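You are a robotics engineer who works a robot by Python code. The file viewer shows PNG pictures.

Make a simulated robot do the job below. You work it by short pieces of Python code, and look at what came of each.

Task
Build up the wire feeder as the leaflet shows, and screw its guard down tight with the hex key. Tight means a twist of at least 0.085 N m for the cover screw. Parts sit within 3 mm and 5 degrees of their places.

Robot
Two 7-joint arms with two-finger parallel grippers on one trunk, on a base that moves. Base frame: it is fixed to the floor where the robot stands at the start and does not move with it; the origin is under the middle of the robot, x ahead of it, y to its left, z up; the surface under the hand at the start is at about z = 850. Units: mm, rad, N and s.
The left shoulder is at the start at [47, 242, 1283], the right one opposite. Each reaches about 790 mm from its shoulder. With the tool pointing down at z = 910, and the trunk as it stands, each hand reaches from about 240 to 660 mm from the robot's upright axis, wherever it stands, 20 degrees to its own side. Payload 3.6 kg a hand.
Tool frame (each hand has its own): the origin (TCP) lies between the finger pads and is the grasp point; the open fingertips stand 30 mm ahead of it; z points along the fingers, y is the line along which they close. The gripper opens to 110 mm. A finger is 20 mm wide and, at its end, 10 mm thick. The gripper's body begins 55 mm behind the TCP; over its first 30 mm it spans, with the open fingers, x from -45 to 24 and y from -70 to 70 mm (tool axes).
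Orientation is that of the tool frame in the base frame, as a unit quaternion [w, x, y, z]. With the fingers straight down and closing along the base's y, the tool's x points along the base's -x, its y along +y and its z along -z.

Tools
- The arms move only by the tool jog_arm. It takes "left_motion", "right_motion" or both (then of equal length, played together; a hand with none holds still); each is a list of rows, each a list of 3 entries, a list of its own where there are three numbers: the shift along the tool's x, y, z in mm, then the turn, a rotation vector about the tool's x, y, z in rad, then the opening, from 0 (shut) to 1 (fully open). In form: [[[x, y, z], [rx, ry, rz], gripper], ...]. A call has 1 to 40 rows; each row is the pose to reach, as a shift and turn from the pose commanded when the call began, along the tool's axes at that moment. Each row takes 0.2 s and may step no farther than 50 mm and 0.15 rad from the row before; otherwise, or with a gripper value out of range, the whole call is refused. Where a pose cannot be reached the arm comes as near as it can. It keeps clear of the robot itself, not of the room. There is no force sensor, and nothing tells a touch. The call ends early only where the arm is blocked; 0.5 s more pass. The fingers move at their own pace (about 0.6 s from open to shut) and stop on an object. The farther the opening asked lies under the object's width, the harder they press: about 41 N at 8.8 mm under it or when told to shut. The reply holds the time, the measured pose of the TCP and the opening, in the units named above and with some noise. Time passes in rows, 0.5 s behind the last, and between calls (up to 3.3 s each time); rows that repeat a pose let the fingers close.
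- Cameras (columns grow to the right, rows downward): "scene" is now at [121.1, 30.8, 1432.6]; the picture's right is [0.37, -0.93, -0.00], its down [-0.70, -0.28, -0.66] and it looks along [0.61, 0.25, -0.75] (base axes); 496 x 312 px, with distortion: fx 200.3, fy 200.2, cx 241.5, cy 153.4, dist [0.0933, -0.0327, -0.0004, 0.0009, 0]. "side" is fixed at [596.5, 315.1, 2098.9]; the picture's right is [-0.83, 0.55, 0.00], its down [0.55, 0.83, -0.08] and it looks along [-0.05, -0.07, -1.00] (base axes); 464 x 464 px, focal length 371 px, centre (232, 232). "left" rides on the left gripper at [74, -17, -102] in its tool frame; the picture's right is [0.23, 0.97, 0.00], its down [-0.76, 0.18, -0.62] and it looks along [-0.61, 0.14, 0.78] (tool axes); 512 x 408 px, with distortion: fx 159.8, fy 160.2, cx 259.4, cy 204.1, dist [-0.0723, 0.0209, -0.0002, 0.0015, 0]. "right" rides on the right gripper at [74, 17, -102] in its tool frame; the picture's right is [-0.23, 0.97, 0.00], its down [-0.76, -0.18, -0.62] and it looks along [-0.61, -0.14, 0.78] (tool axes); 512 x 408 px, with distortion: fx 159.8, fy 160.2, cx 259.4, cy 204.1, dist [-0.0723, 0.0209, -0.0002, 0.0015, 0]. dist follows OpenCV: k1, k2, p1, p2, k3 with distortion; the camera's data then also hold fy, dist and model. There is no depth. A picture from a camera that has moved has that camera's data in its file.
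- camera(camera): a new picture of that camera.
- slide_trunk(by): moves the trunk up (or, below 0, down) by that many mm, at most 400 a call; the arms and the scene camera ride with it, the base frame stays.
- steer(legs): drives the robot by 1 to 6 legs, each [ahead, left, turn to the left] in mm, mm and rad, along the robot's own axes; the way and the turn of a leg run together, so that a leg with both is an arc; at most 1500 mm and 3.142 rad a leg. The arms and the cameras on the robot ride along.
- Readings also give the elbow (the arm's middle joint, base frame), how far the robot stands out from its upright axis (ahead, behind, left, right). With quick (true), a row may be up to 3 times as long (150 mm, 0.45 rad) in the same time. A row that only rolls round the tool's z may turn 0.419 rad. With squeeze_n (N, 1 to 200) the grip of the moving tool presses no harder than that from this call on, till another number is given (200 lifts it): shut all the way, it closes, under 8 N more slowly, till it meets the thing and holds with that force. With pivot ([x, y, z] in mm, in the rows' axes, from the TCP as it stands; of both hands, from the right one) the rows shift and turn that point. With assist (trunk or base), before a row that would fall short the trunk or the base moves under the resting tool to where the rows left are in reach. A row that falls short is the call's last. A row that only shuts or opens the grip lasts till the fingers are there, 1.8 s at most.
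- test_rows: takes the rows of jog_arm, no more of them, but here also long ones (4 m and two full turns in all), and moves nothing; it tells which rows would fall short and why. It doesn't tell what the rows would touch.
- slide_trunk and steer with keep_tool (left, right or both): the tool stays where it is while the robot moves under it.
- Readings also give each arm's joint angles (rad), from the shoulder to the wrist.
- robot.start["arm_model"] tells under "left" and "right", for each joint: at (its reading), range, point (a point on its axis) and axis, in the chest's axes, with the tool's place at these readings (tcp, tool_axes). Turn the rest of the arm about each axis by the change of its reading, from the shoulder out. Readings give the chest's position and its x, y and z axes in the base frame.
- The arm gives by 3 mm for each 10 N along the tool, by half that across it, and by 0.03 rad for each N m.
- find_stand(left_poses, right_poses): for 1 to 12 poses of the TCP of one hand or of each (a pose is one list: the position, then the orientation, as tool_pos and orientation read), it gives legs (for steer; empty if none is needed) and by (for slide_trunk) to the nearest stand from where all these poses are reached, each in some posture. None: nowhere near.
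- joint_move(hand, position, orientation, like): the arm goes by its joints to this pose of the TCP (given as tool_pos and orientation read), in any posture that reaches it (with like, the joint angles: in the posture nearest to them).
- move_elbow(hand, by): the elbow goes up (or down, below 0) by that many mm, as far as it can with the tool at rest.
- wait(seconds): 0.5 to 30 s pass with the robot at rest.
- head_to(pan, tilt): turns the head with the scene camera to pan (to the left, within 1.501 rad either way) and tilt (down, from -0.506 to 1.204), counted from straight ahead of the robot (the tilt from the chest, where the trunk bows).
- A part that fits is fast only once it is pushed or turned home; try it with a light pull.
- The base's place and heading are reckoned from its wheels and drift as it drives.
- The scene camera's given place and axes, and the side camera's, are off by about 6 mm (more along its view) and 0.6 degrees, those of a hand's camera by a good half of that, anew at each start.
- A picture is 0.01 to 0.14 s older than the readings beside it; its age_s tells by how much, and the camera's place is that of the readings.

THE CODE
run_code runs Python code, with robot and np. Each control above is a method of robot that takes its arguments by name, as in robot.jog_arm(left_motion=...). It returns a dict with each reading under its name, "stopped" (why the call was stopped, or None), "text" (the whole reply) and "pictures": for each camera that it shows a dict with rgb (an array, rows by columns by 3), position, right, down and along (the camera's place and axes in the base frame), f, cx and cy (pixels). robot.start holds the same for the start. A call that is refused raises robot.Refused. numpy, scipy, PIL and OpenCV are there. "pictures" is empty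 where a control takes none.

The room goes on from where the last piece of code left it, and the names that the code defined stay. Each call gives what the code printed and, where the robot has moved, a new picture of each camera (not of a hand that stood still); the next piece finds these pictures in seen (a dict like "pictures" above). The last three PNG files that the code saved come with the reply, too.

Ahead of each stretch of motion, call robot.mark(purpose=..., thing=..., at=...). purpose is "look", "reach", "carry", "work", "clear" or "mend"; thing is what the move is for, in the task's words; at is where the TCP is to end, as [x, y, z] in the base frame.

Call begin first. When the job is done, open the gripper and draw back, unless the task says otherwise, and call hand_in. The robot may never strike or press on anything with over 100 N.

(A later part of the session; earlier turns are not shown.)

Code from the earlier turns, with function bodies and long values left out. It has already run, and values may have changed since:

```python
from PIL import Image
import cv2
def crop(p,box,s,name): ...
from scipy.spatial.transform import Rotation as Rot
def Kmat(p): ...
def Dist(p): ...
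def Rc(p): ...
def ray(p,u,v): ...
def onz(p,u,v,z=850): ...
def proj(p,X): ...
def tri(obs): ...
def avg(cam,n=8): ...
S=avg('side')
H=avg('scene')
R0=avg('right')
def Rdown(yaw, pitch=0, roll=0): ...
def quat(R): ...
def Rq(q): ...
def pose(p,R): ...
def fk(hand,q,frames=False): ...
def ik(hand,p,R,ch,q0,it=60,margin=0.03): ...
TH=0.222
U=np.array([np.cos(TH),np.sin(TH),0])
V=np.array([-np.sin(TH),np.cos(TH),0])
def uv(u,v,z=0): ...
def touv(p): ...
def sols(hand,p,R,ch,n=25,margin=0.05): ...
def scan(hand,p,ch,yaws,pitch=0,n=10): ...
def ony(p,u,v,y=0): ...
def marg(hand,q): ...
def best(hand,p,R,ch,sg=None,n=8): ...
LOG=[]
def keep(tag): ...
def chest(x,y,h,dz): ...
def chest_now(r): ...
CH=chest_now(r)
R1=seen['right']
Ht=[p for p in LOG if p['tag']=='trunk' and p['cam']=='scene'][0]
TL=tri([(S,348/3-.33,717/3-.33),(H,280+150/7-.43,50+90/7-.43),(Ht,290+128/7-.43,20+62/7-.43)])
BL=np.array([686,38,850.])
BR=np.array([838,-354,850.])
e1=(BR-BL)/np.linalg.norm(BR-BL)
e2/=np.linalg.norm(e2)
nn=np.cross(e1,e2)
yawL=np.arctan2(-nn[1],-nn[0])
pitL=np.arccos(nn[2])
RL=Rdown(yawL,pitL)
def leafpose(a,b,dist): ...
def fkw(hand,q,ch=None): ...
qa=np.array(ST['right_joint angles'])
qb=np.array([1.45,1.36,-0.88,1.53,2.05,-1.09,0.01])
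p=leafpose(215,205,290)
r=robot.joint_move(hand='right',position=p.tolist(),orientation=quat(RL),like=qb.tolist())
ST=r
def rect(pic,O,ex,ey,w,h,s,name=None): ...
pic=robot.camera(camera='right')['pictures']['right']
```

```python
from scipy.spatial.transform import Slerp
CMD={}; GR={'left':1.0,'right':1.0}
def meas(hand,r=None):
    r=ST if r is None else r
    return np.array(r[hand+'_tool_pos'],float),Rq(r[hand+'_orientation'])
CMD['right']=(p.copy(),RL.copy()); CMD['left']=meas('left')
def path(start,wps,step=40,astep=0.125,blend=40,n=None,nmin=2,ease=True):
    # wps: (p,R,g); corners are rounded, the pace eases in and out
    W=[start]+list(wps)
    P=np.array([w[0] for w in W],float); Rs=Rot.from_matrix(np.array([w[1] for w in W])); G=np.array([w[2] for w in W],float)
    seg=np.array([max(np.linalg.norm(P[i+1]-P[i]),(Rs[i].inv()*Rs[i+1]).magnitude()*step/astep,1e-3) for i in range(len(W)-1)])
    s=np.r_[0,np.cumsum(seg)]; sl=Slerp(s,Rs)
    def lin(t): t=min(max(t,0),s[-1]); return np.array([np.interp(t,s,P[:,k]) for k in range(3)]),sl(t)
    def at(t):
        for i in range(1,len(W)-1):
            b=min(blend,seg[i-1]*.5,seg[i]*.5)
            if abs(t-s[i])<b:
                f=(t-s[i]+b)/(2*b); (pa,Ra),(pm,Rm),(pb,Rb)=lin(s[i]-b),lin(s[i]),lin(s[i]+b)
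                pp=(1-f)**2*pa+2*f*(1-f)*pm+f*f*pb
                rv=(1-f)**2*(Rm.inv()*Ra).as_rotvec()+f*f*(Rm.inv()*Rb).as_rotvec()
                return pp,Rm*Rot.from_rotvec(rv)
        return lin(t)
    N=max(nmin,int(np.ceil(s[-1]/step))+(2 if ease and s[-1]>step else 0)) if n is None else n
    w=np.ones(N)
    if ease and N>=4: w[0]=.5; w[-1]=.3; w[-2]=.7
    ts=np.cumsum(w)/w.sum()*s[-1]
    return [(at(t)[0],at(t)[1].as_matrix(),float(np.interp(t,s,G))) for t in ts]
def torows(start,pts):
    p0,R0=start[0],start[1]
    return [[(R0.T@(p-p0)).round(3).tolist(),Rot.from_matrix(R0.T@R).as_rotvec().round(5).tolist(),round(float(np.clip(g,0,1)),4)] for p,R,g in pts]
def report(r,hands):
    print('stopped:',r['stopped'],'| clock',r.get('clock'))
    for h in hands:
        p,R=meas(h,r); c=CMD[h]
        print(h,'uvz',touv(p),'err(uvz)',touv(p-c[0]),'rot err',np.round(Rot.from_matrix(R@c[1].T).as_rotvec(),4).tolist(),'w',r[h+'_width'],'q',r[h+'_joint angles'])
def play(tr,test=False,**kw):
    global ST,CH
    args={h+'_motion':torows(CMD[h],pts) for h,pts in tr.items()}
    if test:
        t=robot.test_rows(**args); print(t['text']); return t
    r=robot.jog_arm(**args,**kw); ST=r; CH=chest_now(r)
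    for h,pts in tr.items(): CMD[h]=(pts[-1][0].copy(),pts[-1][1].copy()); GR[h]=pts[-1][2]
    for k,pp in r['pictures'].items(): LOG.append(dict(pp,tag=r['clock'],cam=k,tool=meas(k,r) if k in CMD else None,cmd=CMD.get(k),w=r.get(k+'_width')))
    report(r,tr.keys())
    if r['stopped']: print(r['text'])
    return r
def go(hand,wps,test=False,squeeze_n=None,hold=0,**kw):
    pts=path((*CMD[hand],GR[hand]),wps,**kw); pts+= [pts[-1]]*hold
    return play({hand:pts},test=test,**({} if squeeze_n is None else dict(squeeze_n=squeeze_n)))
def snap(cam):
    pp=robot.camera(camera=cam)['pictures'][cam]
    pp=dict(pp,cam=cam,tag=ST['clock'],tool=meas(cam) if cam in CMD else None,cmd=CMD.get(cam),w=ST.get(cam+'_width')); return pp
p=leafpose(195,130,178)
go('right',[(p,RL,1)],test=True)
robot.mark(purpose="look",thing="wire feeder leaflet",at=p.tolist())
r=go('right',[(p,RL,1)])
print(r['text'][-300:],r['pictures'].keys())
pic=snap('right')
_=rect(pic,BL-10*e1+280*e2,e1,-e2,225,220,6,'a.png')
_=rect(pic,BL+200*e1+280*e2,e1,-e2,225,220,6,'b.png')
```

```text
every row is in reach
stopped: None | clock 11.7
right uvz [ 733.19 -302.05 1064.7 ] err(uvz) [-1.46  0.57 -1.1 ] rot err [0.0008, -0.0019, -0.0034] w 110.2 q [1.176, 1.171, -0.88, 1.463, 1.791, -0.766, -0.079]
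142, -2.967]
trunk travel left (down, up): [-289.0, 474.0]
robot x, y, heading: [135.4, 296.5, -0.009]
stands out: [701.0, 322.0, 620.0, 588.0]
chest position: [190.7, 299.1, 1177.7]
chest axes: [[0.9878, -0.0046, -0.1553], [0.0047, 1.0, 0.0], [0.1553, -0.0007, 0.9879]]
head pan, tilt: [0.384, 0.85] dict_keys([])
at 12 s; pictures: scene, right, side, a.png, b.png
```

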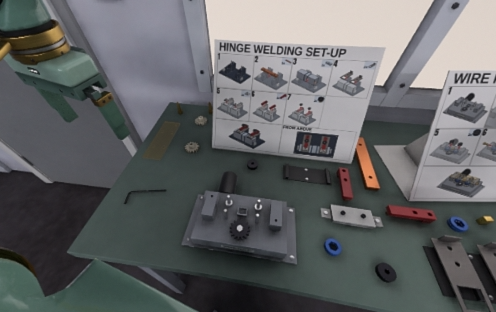

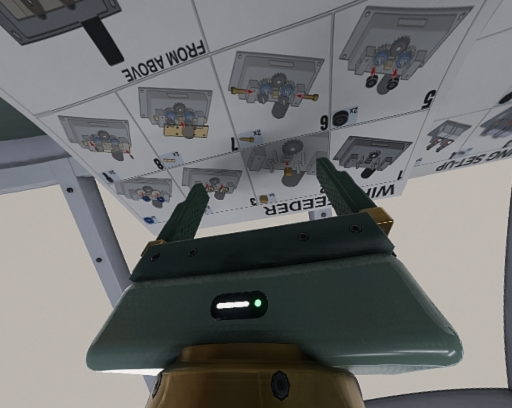

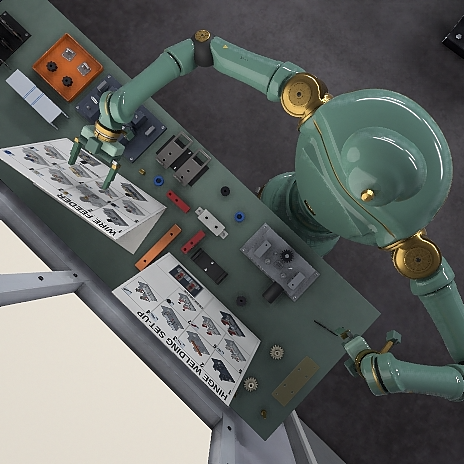

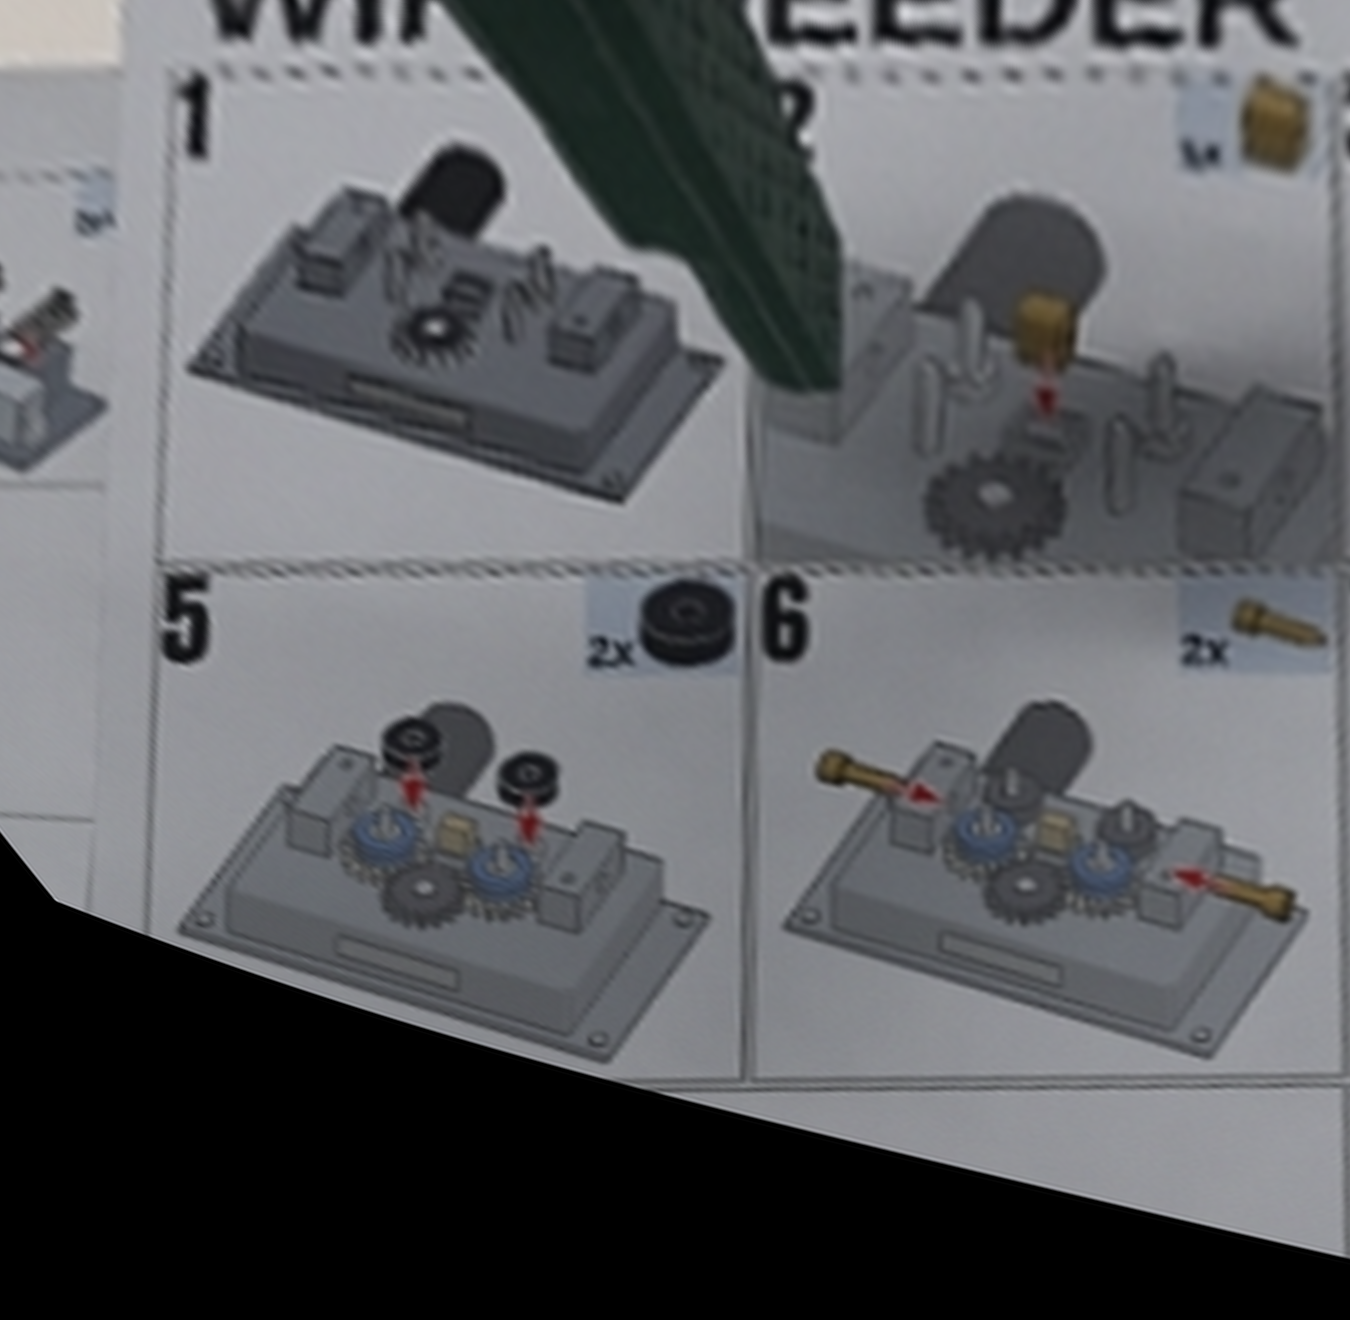

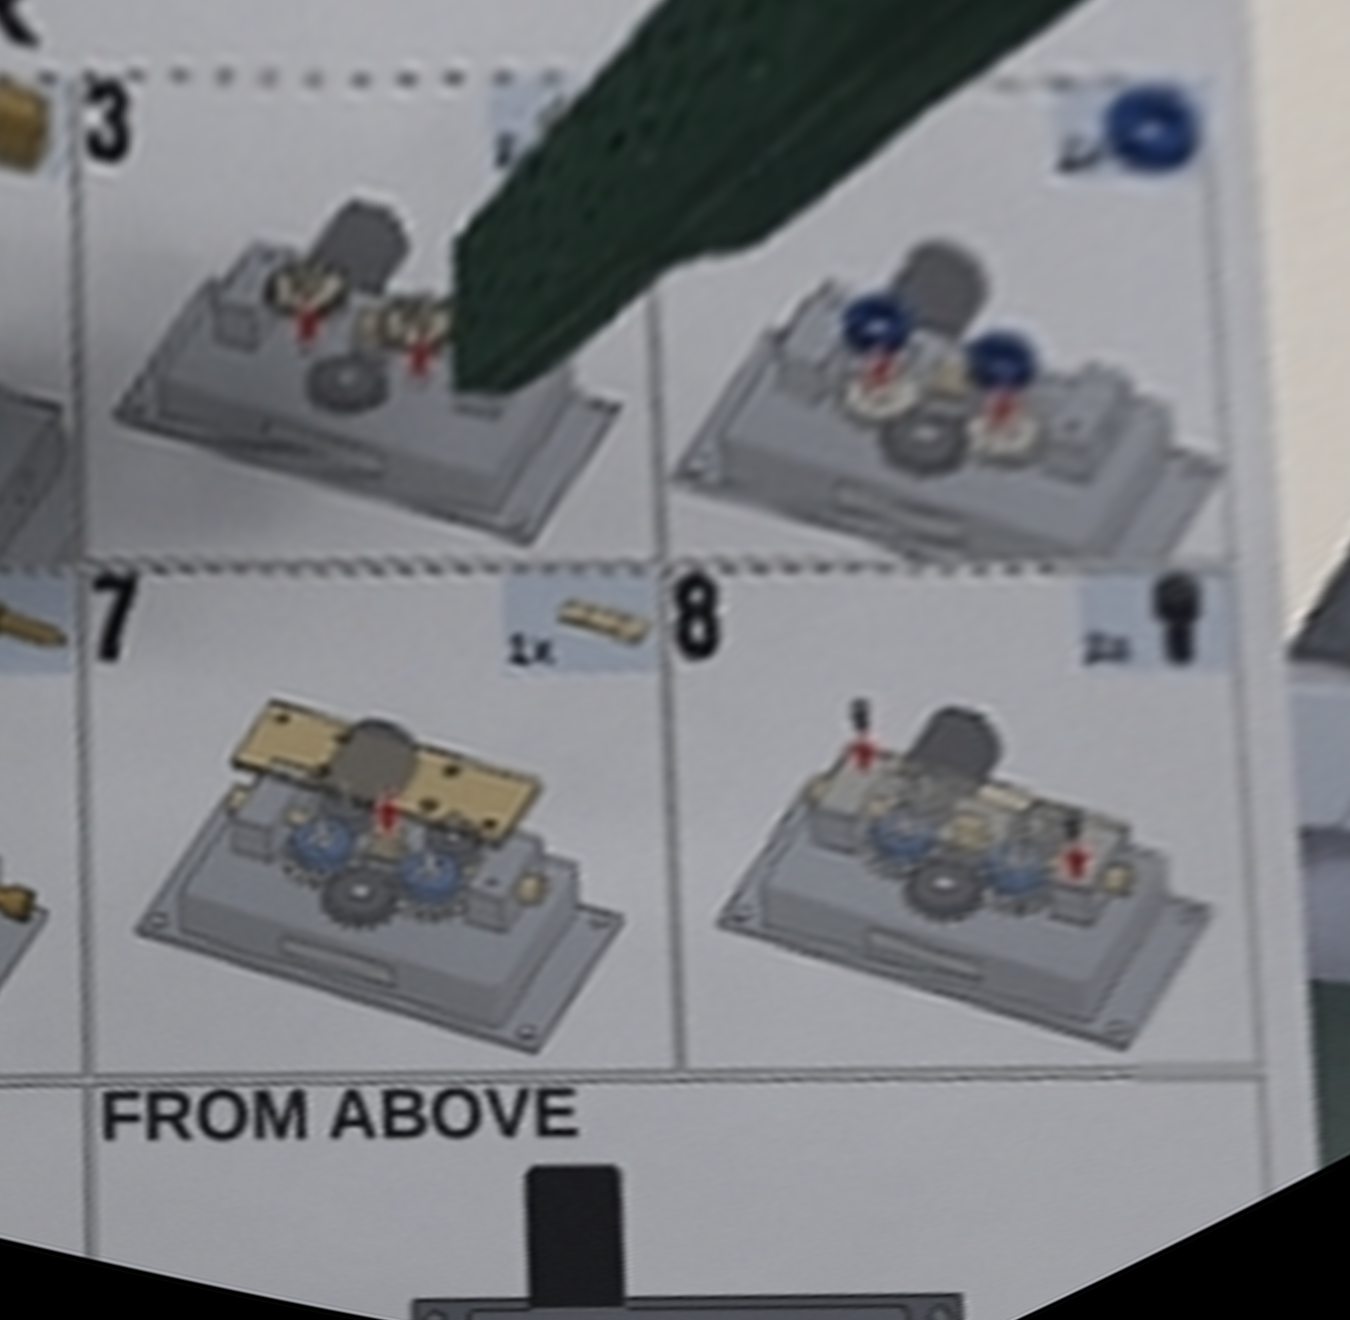

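```python
LOG.append(pic)
_play=play
def play(tr,test=False,**kw):
    r=_play(tr,test=test,**kw)
    if not test:
        for h in tr: PIC[h]=snap(h); LOG.append(PIC[h])
    return r
PIC={}
print(onz(R1,241,162.5,860))
p=np.array([703,-122,970.])
robot.mark(purpose="reach",thing="centre wire guide (brass block)",at=[684,-112,884])
r=go('right',[(p,Rdown(0.3,0.38),0.8)])
pic=PIC['right']
_=rect(pic,BL-10*e1+110*e2,e1,-e2,420,120,3.6,'a.png')
_=rect(pic,np.array([684,-112,860])+70*U+110*V,-V,-U,220,140,6,'b.png')
```

```text
[ 686.3  -113.29  860.  ]
stopped: None | clock 13.6
right uvz [ 659.31 -273.27  968.5 ] err(uvz) [ 0.42  0.52 -1.5 ] rot err [-0.0016, -0.0008, -0.0039] w 88.1 q [1.323, 1.138, -1.112, 1.541, 1.819, -1.513, 0.501]
at 14 s; pictures: scene, right, side, a.png, b.png
```

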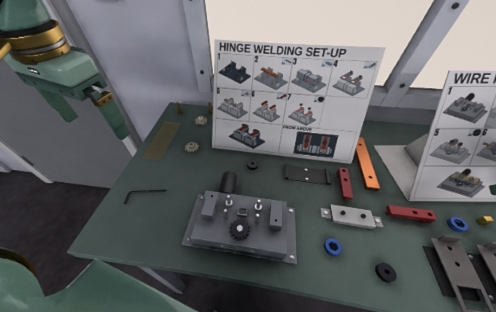

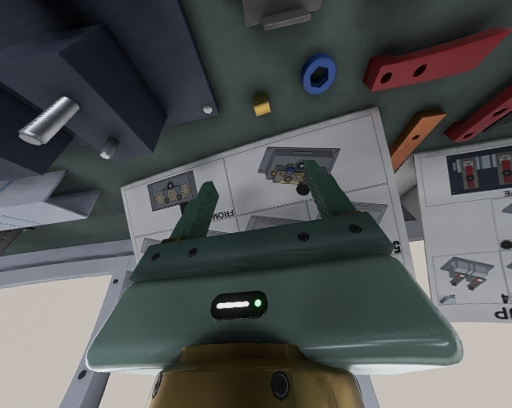

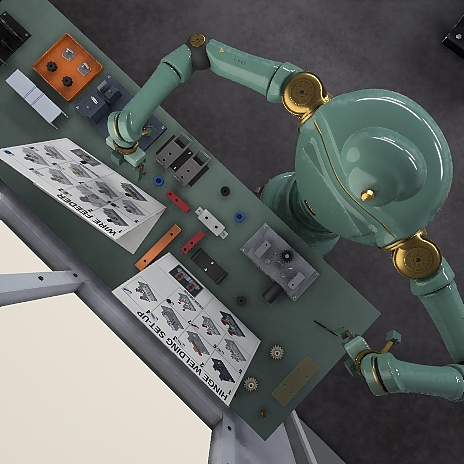

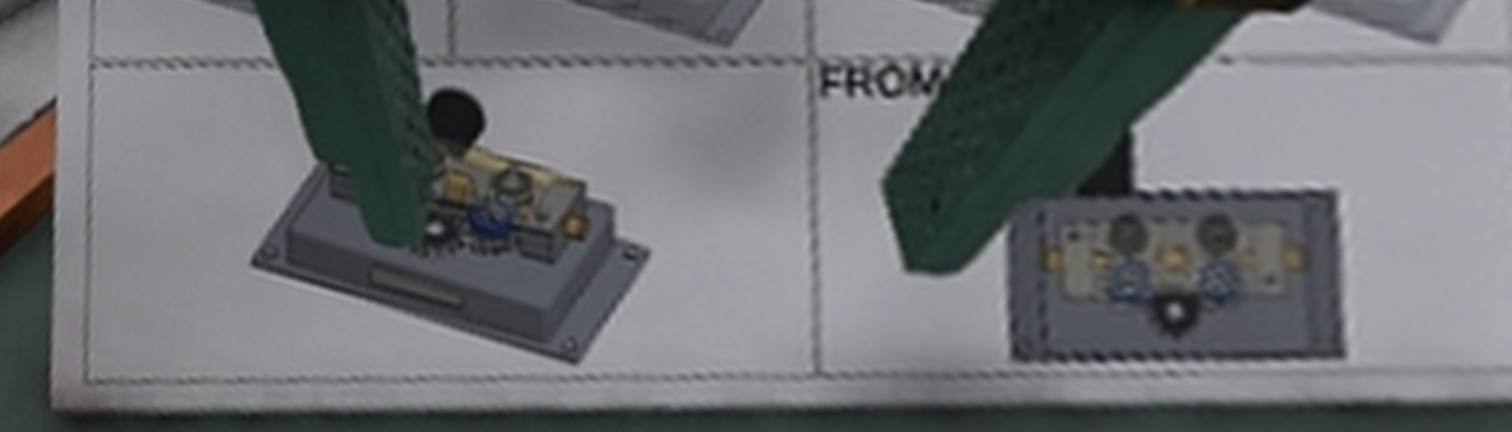

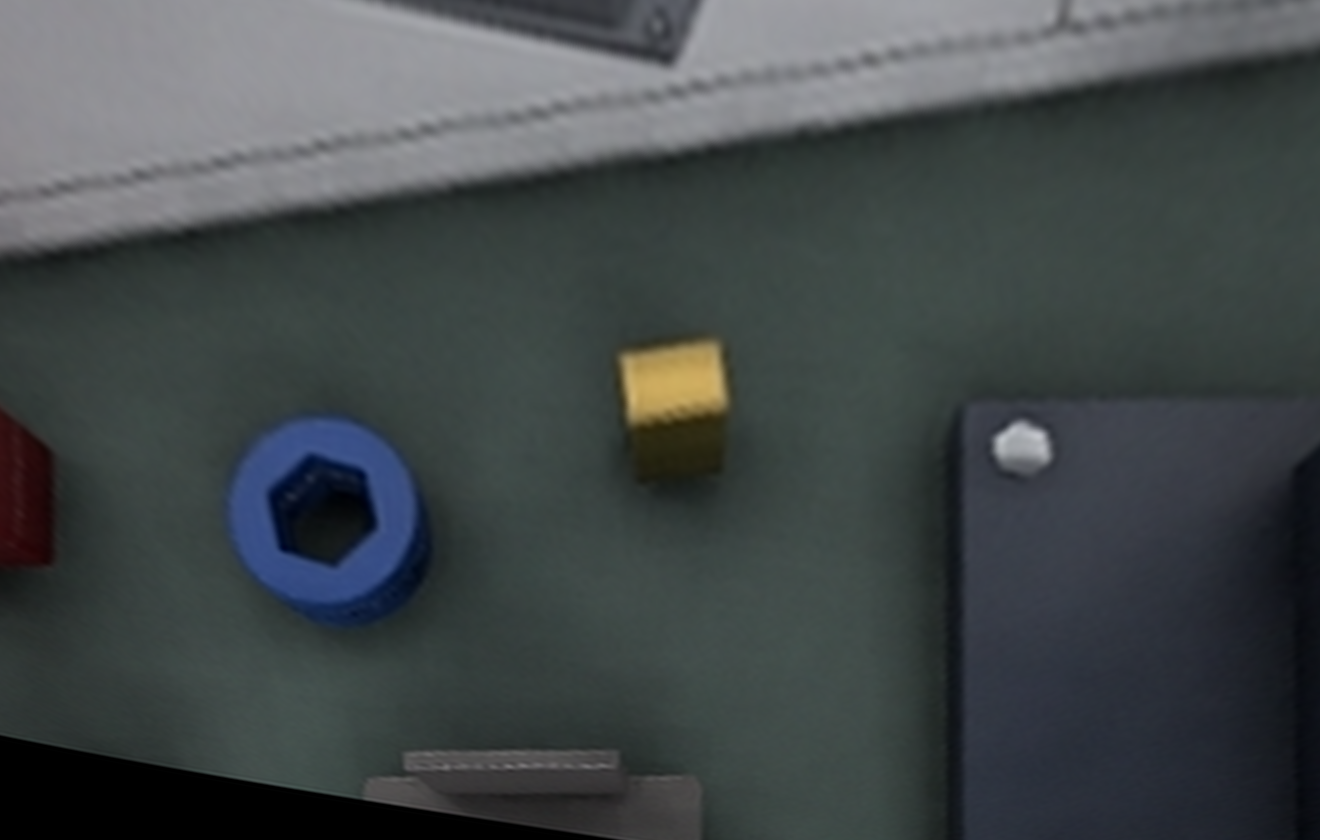

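```python
def zoom(pic,c,half,s,gain=1.0,gamma=1.0,grid=True,name=None,interp=cv2.INTER_CUBIC):
    hx,hy=(half,half) if np.isscalar(half) else half
    x0=int(round(c[0]-hx)); y0=int(round(c[1]-hy))
    xs=x0+np.arange(2*hx*s)/s; ys=y0+np.arange(2*hy*s)/s
    mx,my=np.meshgrid(xs.astype(np.float32),ys.astype(np.float32))
    im=cv2.remap(np.asarray(pic['rgb']).astype(np.float32),mx,my,interp)
    im=(255*np.clip(im*gain/255,0,1)**gamma).astype(np.uint8).copy()
    if grid:
        stp=5 if hx<=30 else 10 if hx<=80 else 20
        for x in range((x0//stp+1)*stp,x0+2*hx,stp):
            cv2.line(im,((x-x0)*s,0),((x-x0)*s,8),(255,255,0),1); cv2.putText(im,str(x),((x-x0)*s-12,20),0,.4,(255,255,0),1)
        for y in range((y0//stp+1)*stp,y0+2*hy,stp):
            cv2.line(im,(0,(y-y0)*s),(8,(y-y0)*s),(255,255,0),1); cv2.putText(im,str(y),(10,(y-y0)*s+4),0,.4,(255,255,0),1)
    if name: Image.fromarray(im).save(name)
    return im,(x0,y0,s)
def draw(z,pic,lines,col=(255,0,0),dots=False):
    im,(x0,y0,s)=z
    for Ln in lines:
        pp=(proj(pic,Ln)-[x0,y0])*s
        if dots or len(pp)==1:
            for q in pp: cv2.circle(im,(int(round(q[0]*16)),int(round(q[1]*16))),24,col,-1,cv2.LINE_AA,4)
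        else: cv2.polylines(im,[np.round(pp*16).astype(np.int32)],False,col,1,cv2.LINE_AA,4)
    return z
def save(ims,name,cols=None):
    ims=[i[0] if isinstance(i,tuple) else i for i in ims]; cols=cols or len(ims)
    h=max(i.shape[0] for i in ims); w=max(i.shape[1] for i in ims); rows=-(-len(ims)//cols)
    out=np.zeros((h*rows,w*cols,3),np.uint8)
    for k,i in enumerate(ims): out[(k//cols)*h:(k//cols)*h+i.shape[0],(k%cols)*w:(k%cols)*w+i.shape[1]]=i
    Image.fromarray(out).save(name)
B0=np.array([686,-113,861.])
pics=[PIC['right'],R1,R0,seen['scene'],Ht,S]
save([zoom(q,proj(q,B0)[0],16,14,gamma=.7) for q in pics],'a.png',3)
z=zoom(PIC['right'],(262,195),(100,55),7,gamma=.6)
tp,tR=PIC['right']['tool']; w=PIC['right']['w']
for sg in(1,-1):
    draw(z,PIC['right'],[tp+np.array([[10,sg*w/2,0],[10,sg*w/2,30],[-10,sg*w/2,30],[-10,sg*w/2,0]])@tR.T,tp+np.array([[10,sg*w/2,30],[10,sg*(w/2+10),30],[10,sg*(w/2+10),0]])@tR.T])
save([z],'b.png')
save([zoom(seen['scene'],(240,218),(65,50),10,gamma=.7)],'c.png')
```

```text
at 14 s; pictures: a.png, b.png, c.png
```

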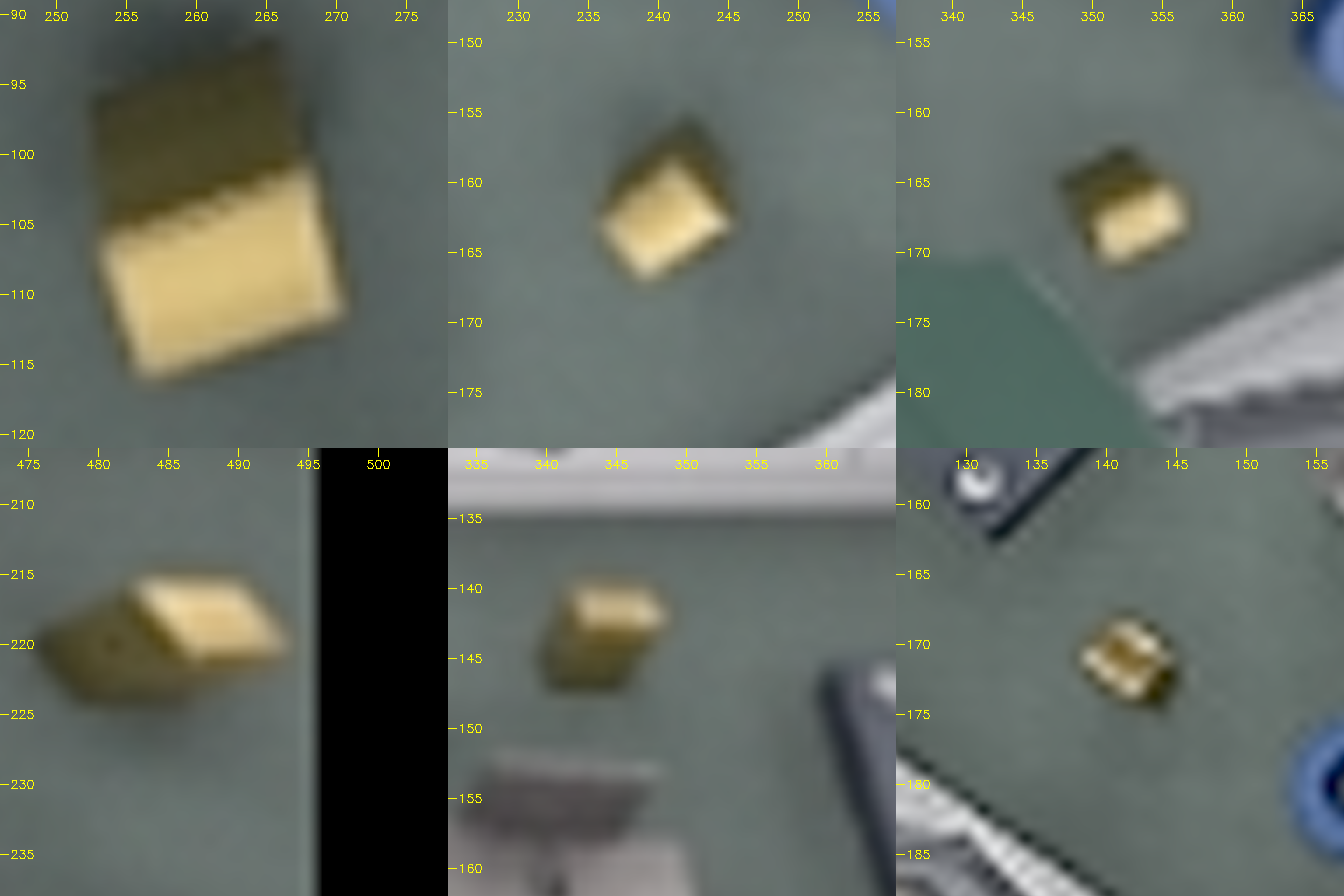

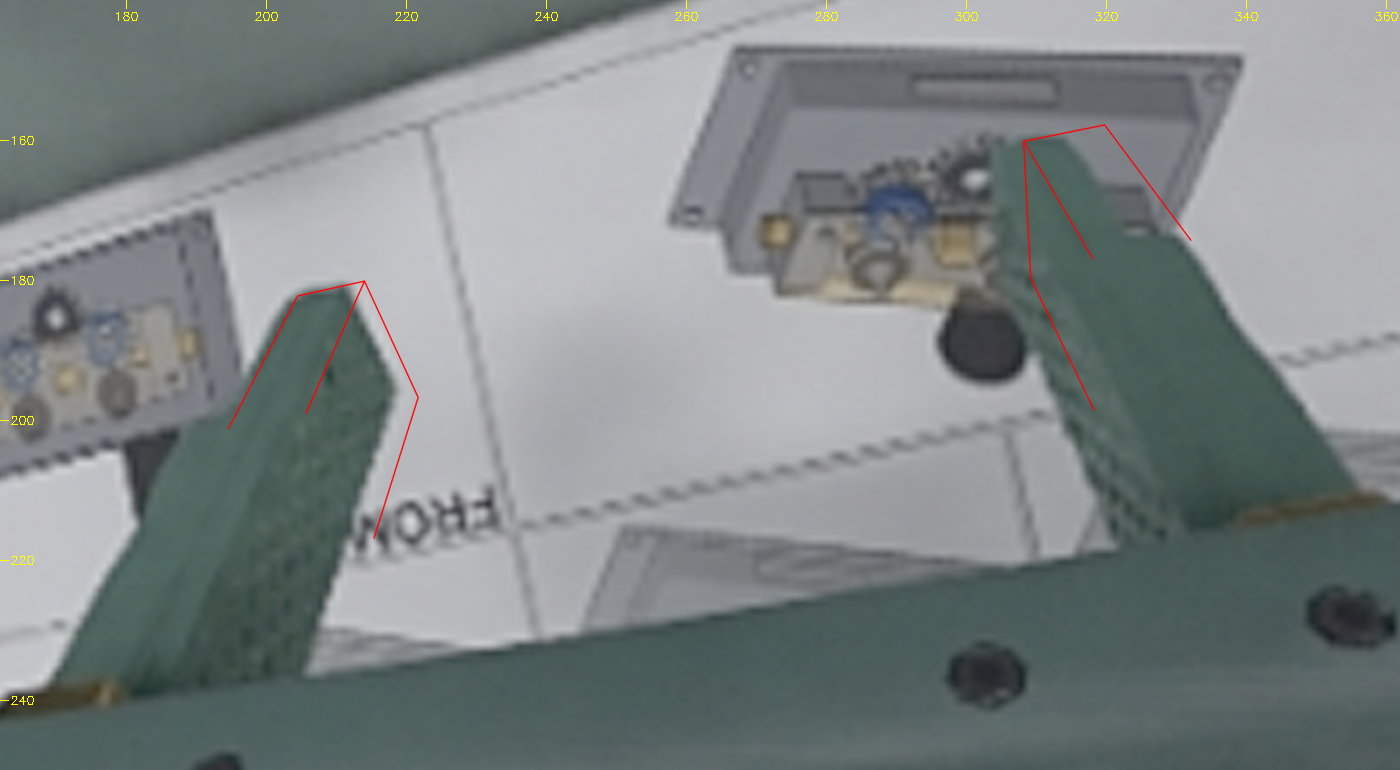

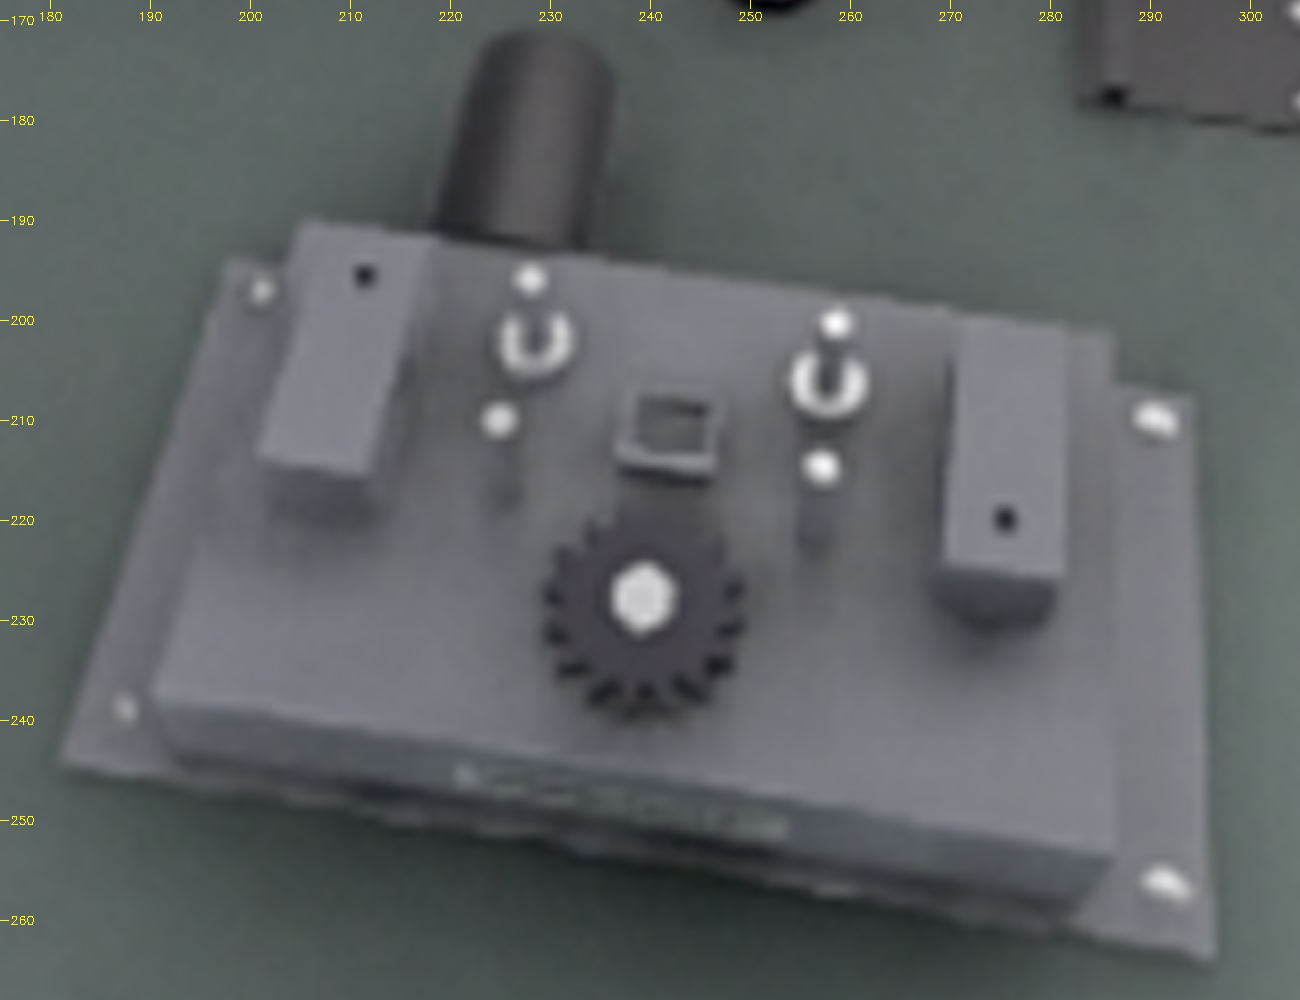

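```python
Bt,res=tri([(PIC['right'],261.8,108.6),(R1,240.5,162.7),(R0,353.5,167.8)]); print(Bt,res)
Bt=onz(PIC['right'],261.8,108.6,872)+3*V; print(Bt)
yawB=TH+0.138
p=np.array([Bt[0],Bt[1],922.])
r=go('right',[(p,Rdown(yawB),0.30)])
pic=PIC['right']
z=zoom(pic,(260,150),(70,60),8,gamma=.7); save([z],'a.png')
```

```text
[ 682.86 -112.99  870.73] [array([ 1.6, -1.7]), array([-0.3,  0.4]), array([-0.3,  0.4])]
[ 683.3  -111.75  872.  ]
stopped: None | clock 15.3
right uvz [ 642.16 -259.77  922.3 ] err(uvz) [ 0.23 -0.31  0.3 ] rot err [-0.0023, 0.0016, -0.0001] w 32.9 q [1.433, 0.967, -1.304, 1.344, 2.009, -1.89, 0.599]
at 15 s; pictures: scene, right, side, a.png
```

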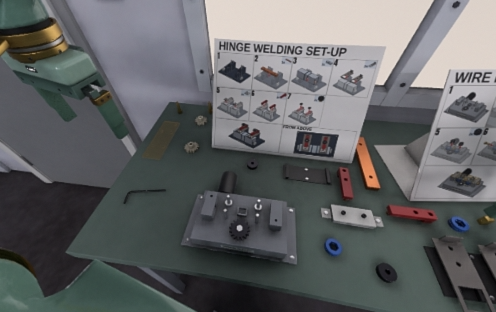

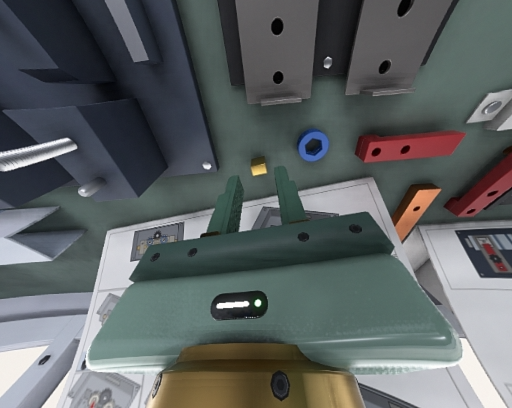

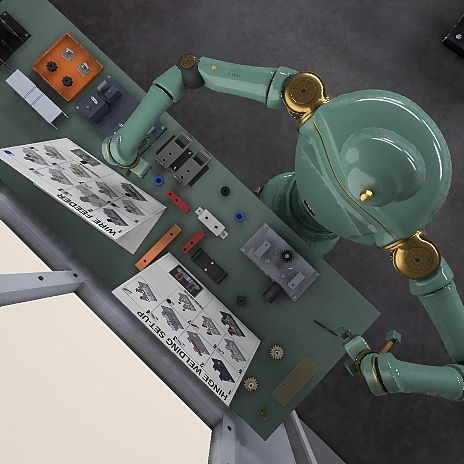

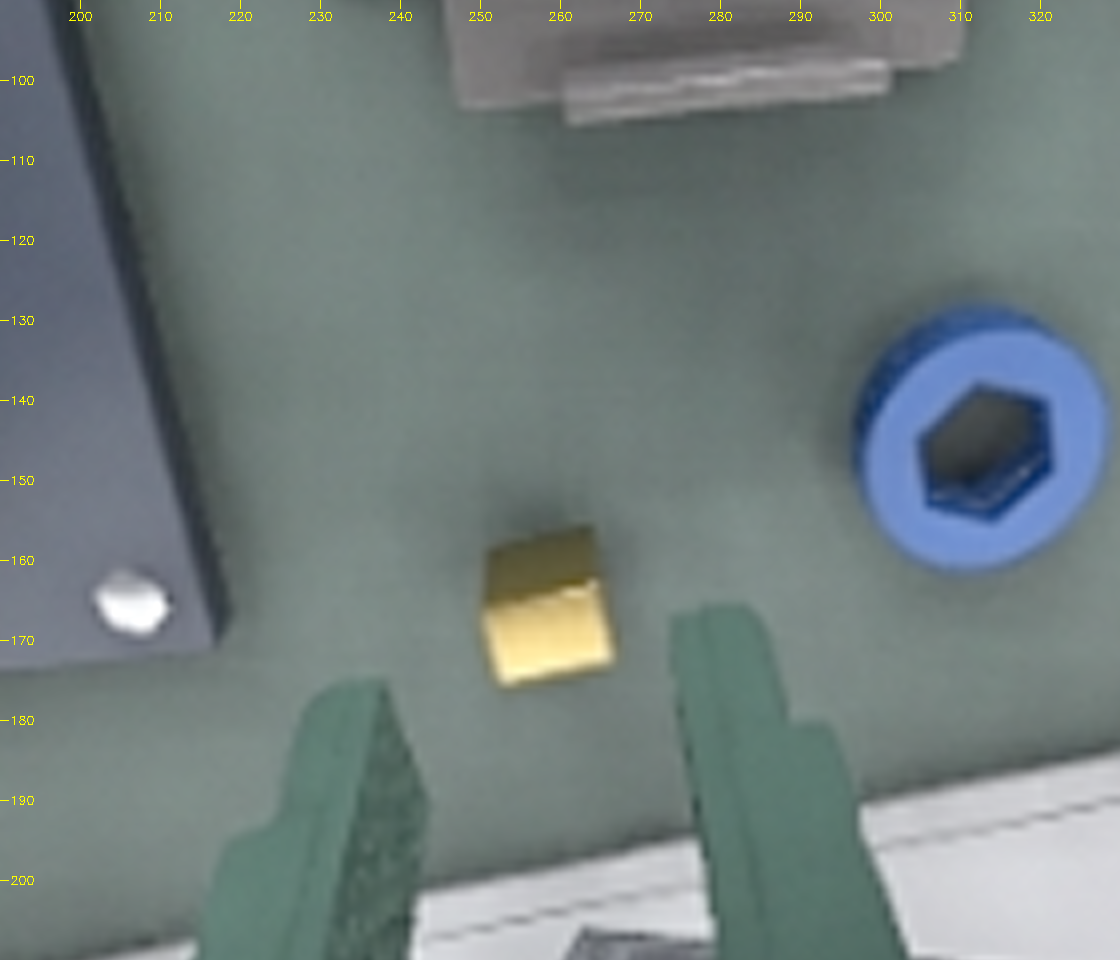

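```python
RP=[q for q in LOG if q['cam']=='right']
print([q['tag'] for q in RP])
for q in RP:
    if q.get('tool') is not None:
        tp,tR=q['tool']; print(q['tag'],tR.T@(q['position']-tp),np.round((tR.T@Rc(q)).T.ravel(),4).tolist())
CAL={'right':np.zeros(6),'left':np.zeros(6),'scene':np.zeros(6),'side':np.zeros(6)}
def cor(q,cal=None,dp=None):
    # picture with corrected camera pose
    c=CAL[q['cam']] if cal is None else cal
    R=Rc(q); pos=np.array(q['position'],float)+R@c[:3]; R=R@Rot.from_rotvec(c[3:]).as_matrix()
    if dp is not None: pos=pos+dp[:3]; R=Rot.from_rotvec(dp[3:]).as_matrix()@R
    o=dict(q); o['position']=pos; o['right'],o['down'],o['along']=R.T; return o
def gray(q): return np.asarray(q['rgb'],np.float32).mean(2)
def patch(q,X,ex,ey,h,s,img=None):
    n=int(round(h*s)); a=np.arange(-n,n+1)/s
    G=np.array(X)+a[None,:,None]*ex+a[:,None,None]*ey
    pp=proj(q,G.reshape(-1,3)).reshape(2*n+1,2*n+1,2).astype(np.float32)
    img=gray(q) if img is None else img
    if pp[...,0].min()<1 or pp[...,1].min()<1 or pp[...,0].max()>img.shape[1]-2 or pp[...,1].max()>img.shape[0]-2: return None
    return cv2.remap(img,pp[...,0],pp[...,1],cv2.INTER_CUBIC)
def mmpx(q,X,ex,ey):
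    a=proj(q,[X,X+ex,X+ey]); return 1/np.linalg.svd(a[1:]-a[0])[1][-1]
def match(qa,qb,X,ex,ey,h,srch,s=2):
    A=patch(qa,X,ex,ey,h,s); B=patch(qb,X,ex,ey,h+srch,s)
    if A is None or B is None: return None
    ra,rb=mmpx(qa,X,ex,ey),mmpx(qb,X,ex,ey); rr=max(ra,rb)*1.15
    A=cv2.GaussianBlur(A,(0,0),0.6*s*np.sqrt(rr*rr-ra*ra)); B=cv2.GaussianBlur(B,(0,0),0.6*s*np.sqrt(rr*rr-rb*rb))
    M=cv2.matchTemplate(B,A,cv2.TM_CCOEFF_NORMED); j,i=np.unravel_index(M.argmax(),M.shape)
    if min(i,j)==0 or i==M.shape[1]-1 or j==M.shape[0]-1: return None
    g=np.array([M[j,i+1]-M[j,i-1],M[j+1,i]-M[j-1,i]])/2; xy=(M[j+1,i+1]+M[j-1,i-1]-M[j+1,i-1]-M[j-1,i+1])/4
    Hs=np.array([[M[j,i+1]+M[j,i-1]-2*M[j,i],xy],[xy,M[j+1,i]+M[j-1,i]-2*M[j,i]]]); dd=-np.linalg.solve(Hs,g)
    dx=(i+dd[0]-(M.shape[1]-1)/2)/s; dy=(j+dd[1]-(M.shape[0]-1)/2)/s
    return proj(qb,X+dx*ex+dy*ey)[0],M[j,i],(dx,dy)
ims=[rect(q,np.array([686,-113,865.])+70*U+330*V,-V,-U,460,260,1.6) for q in RP]
save(ims,'a.png',2)
ims=[rect(q,BL-10*e1+310*e2,e1,-e2,440,320,1.6) for q in RP]
save(ims,'b.png',2)
```

```text
['start', 'trunk', 'stand', 11.7, 13.6, 15.3]
11.7 [  73.94   16.58 -101.64] [-0.2257, 0.9742, -0.0001, -0.7629, -0.1768, -0.6219, -0.6059, -0.1402, 0.7831]
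13.6 [  74.33   15.55 -102.  ] [-0.2272, 0.9738, 0.0017, -0.7616, -0.1766, -0.6235, -0.6069, -0.1429, 0.7818]
15.3 [  73.92   16.13 -102.05] [-0.2287, 0.9735, -0.0007, -0.7613, -0.1793, -0.6231, -0.6067, -0.142, 0.7821]
at 15 s; pictures: a.png, b.png
```

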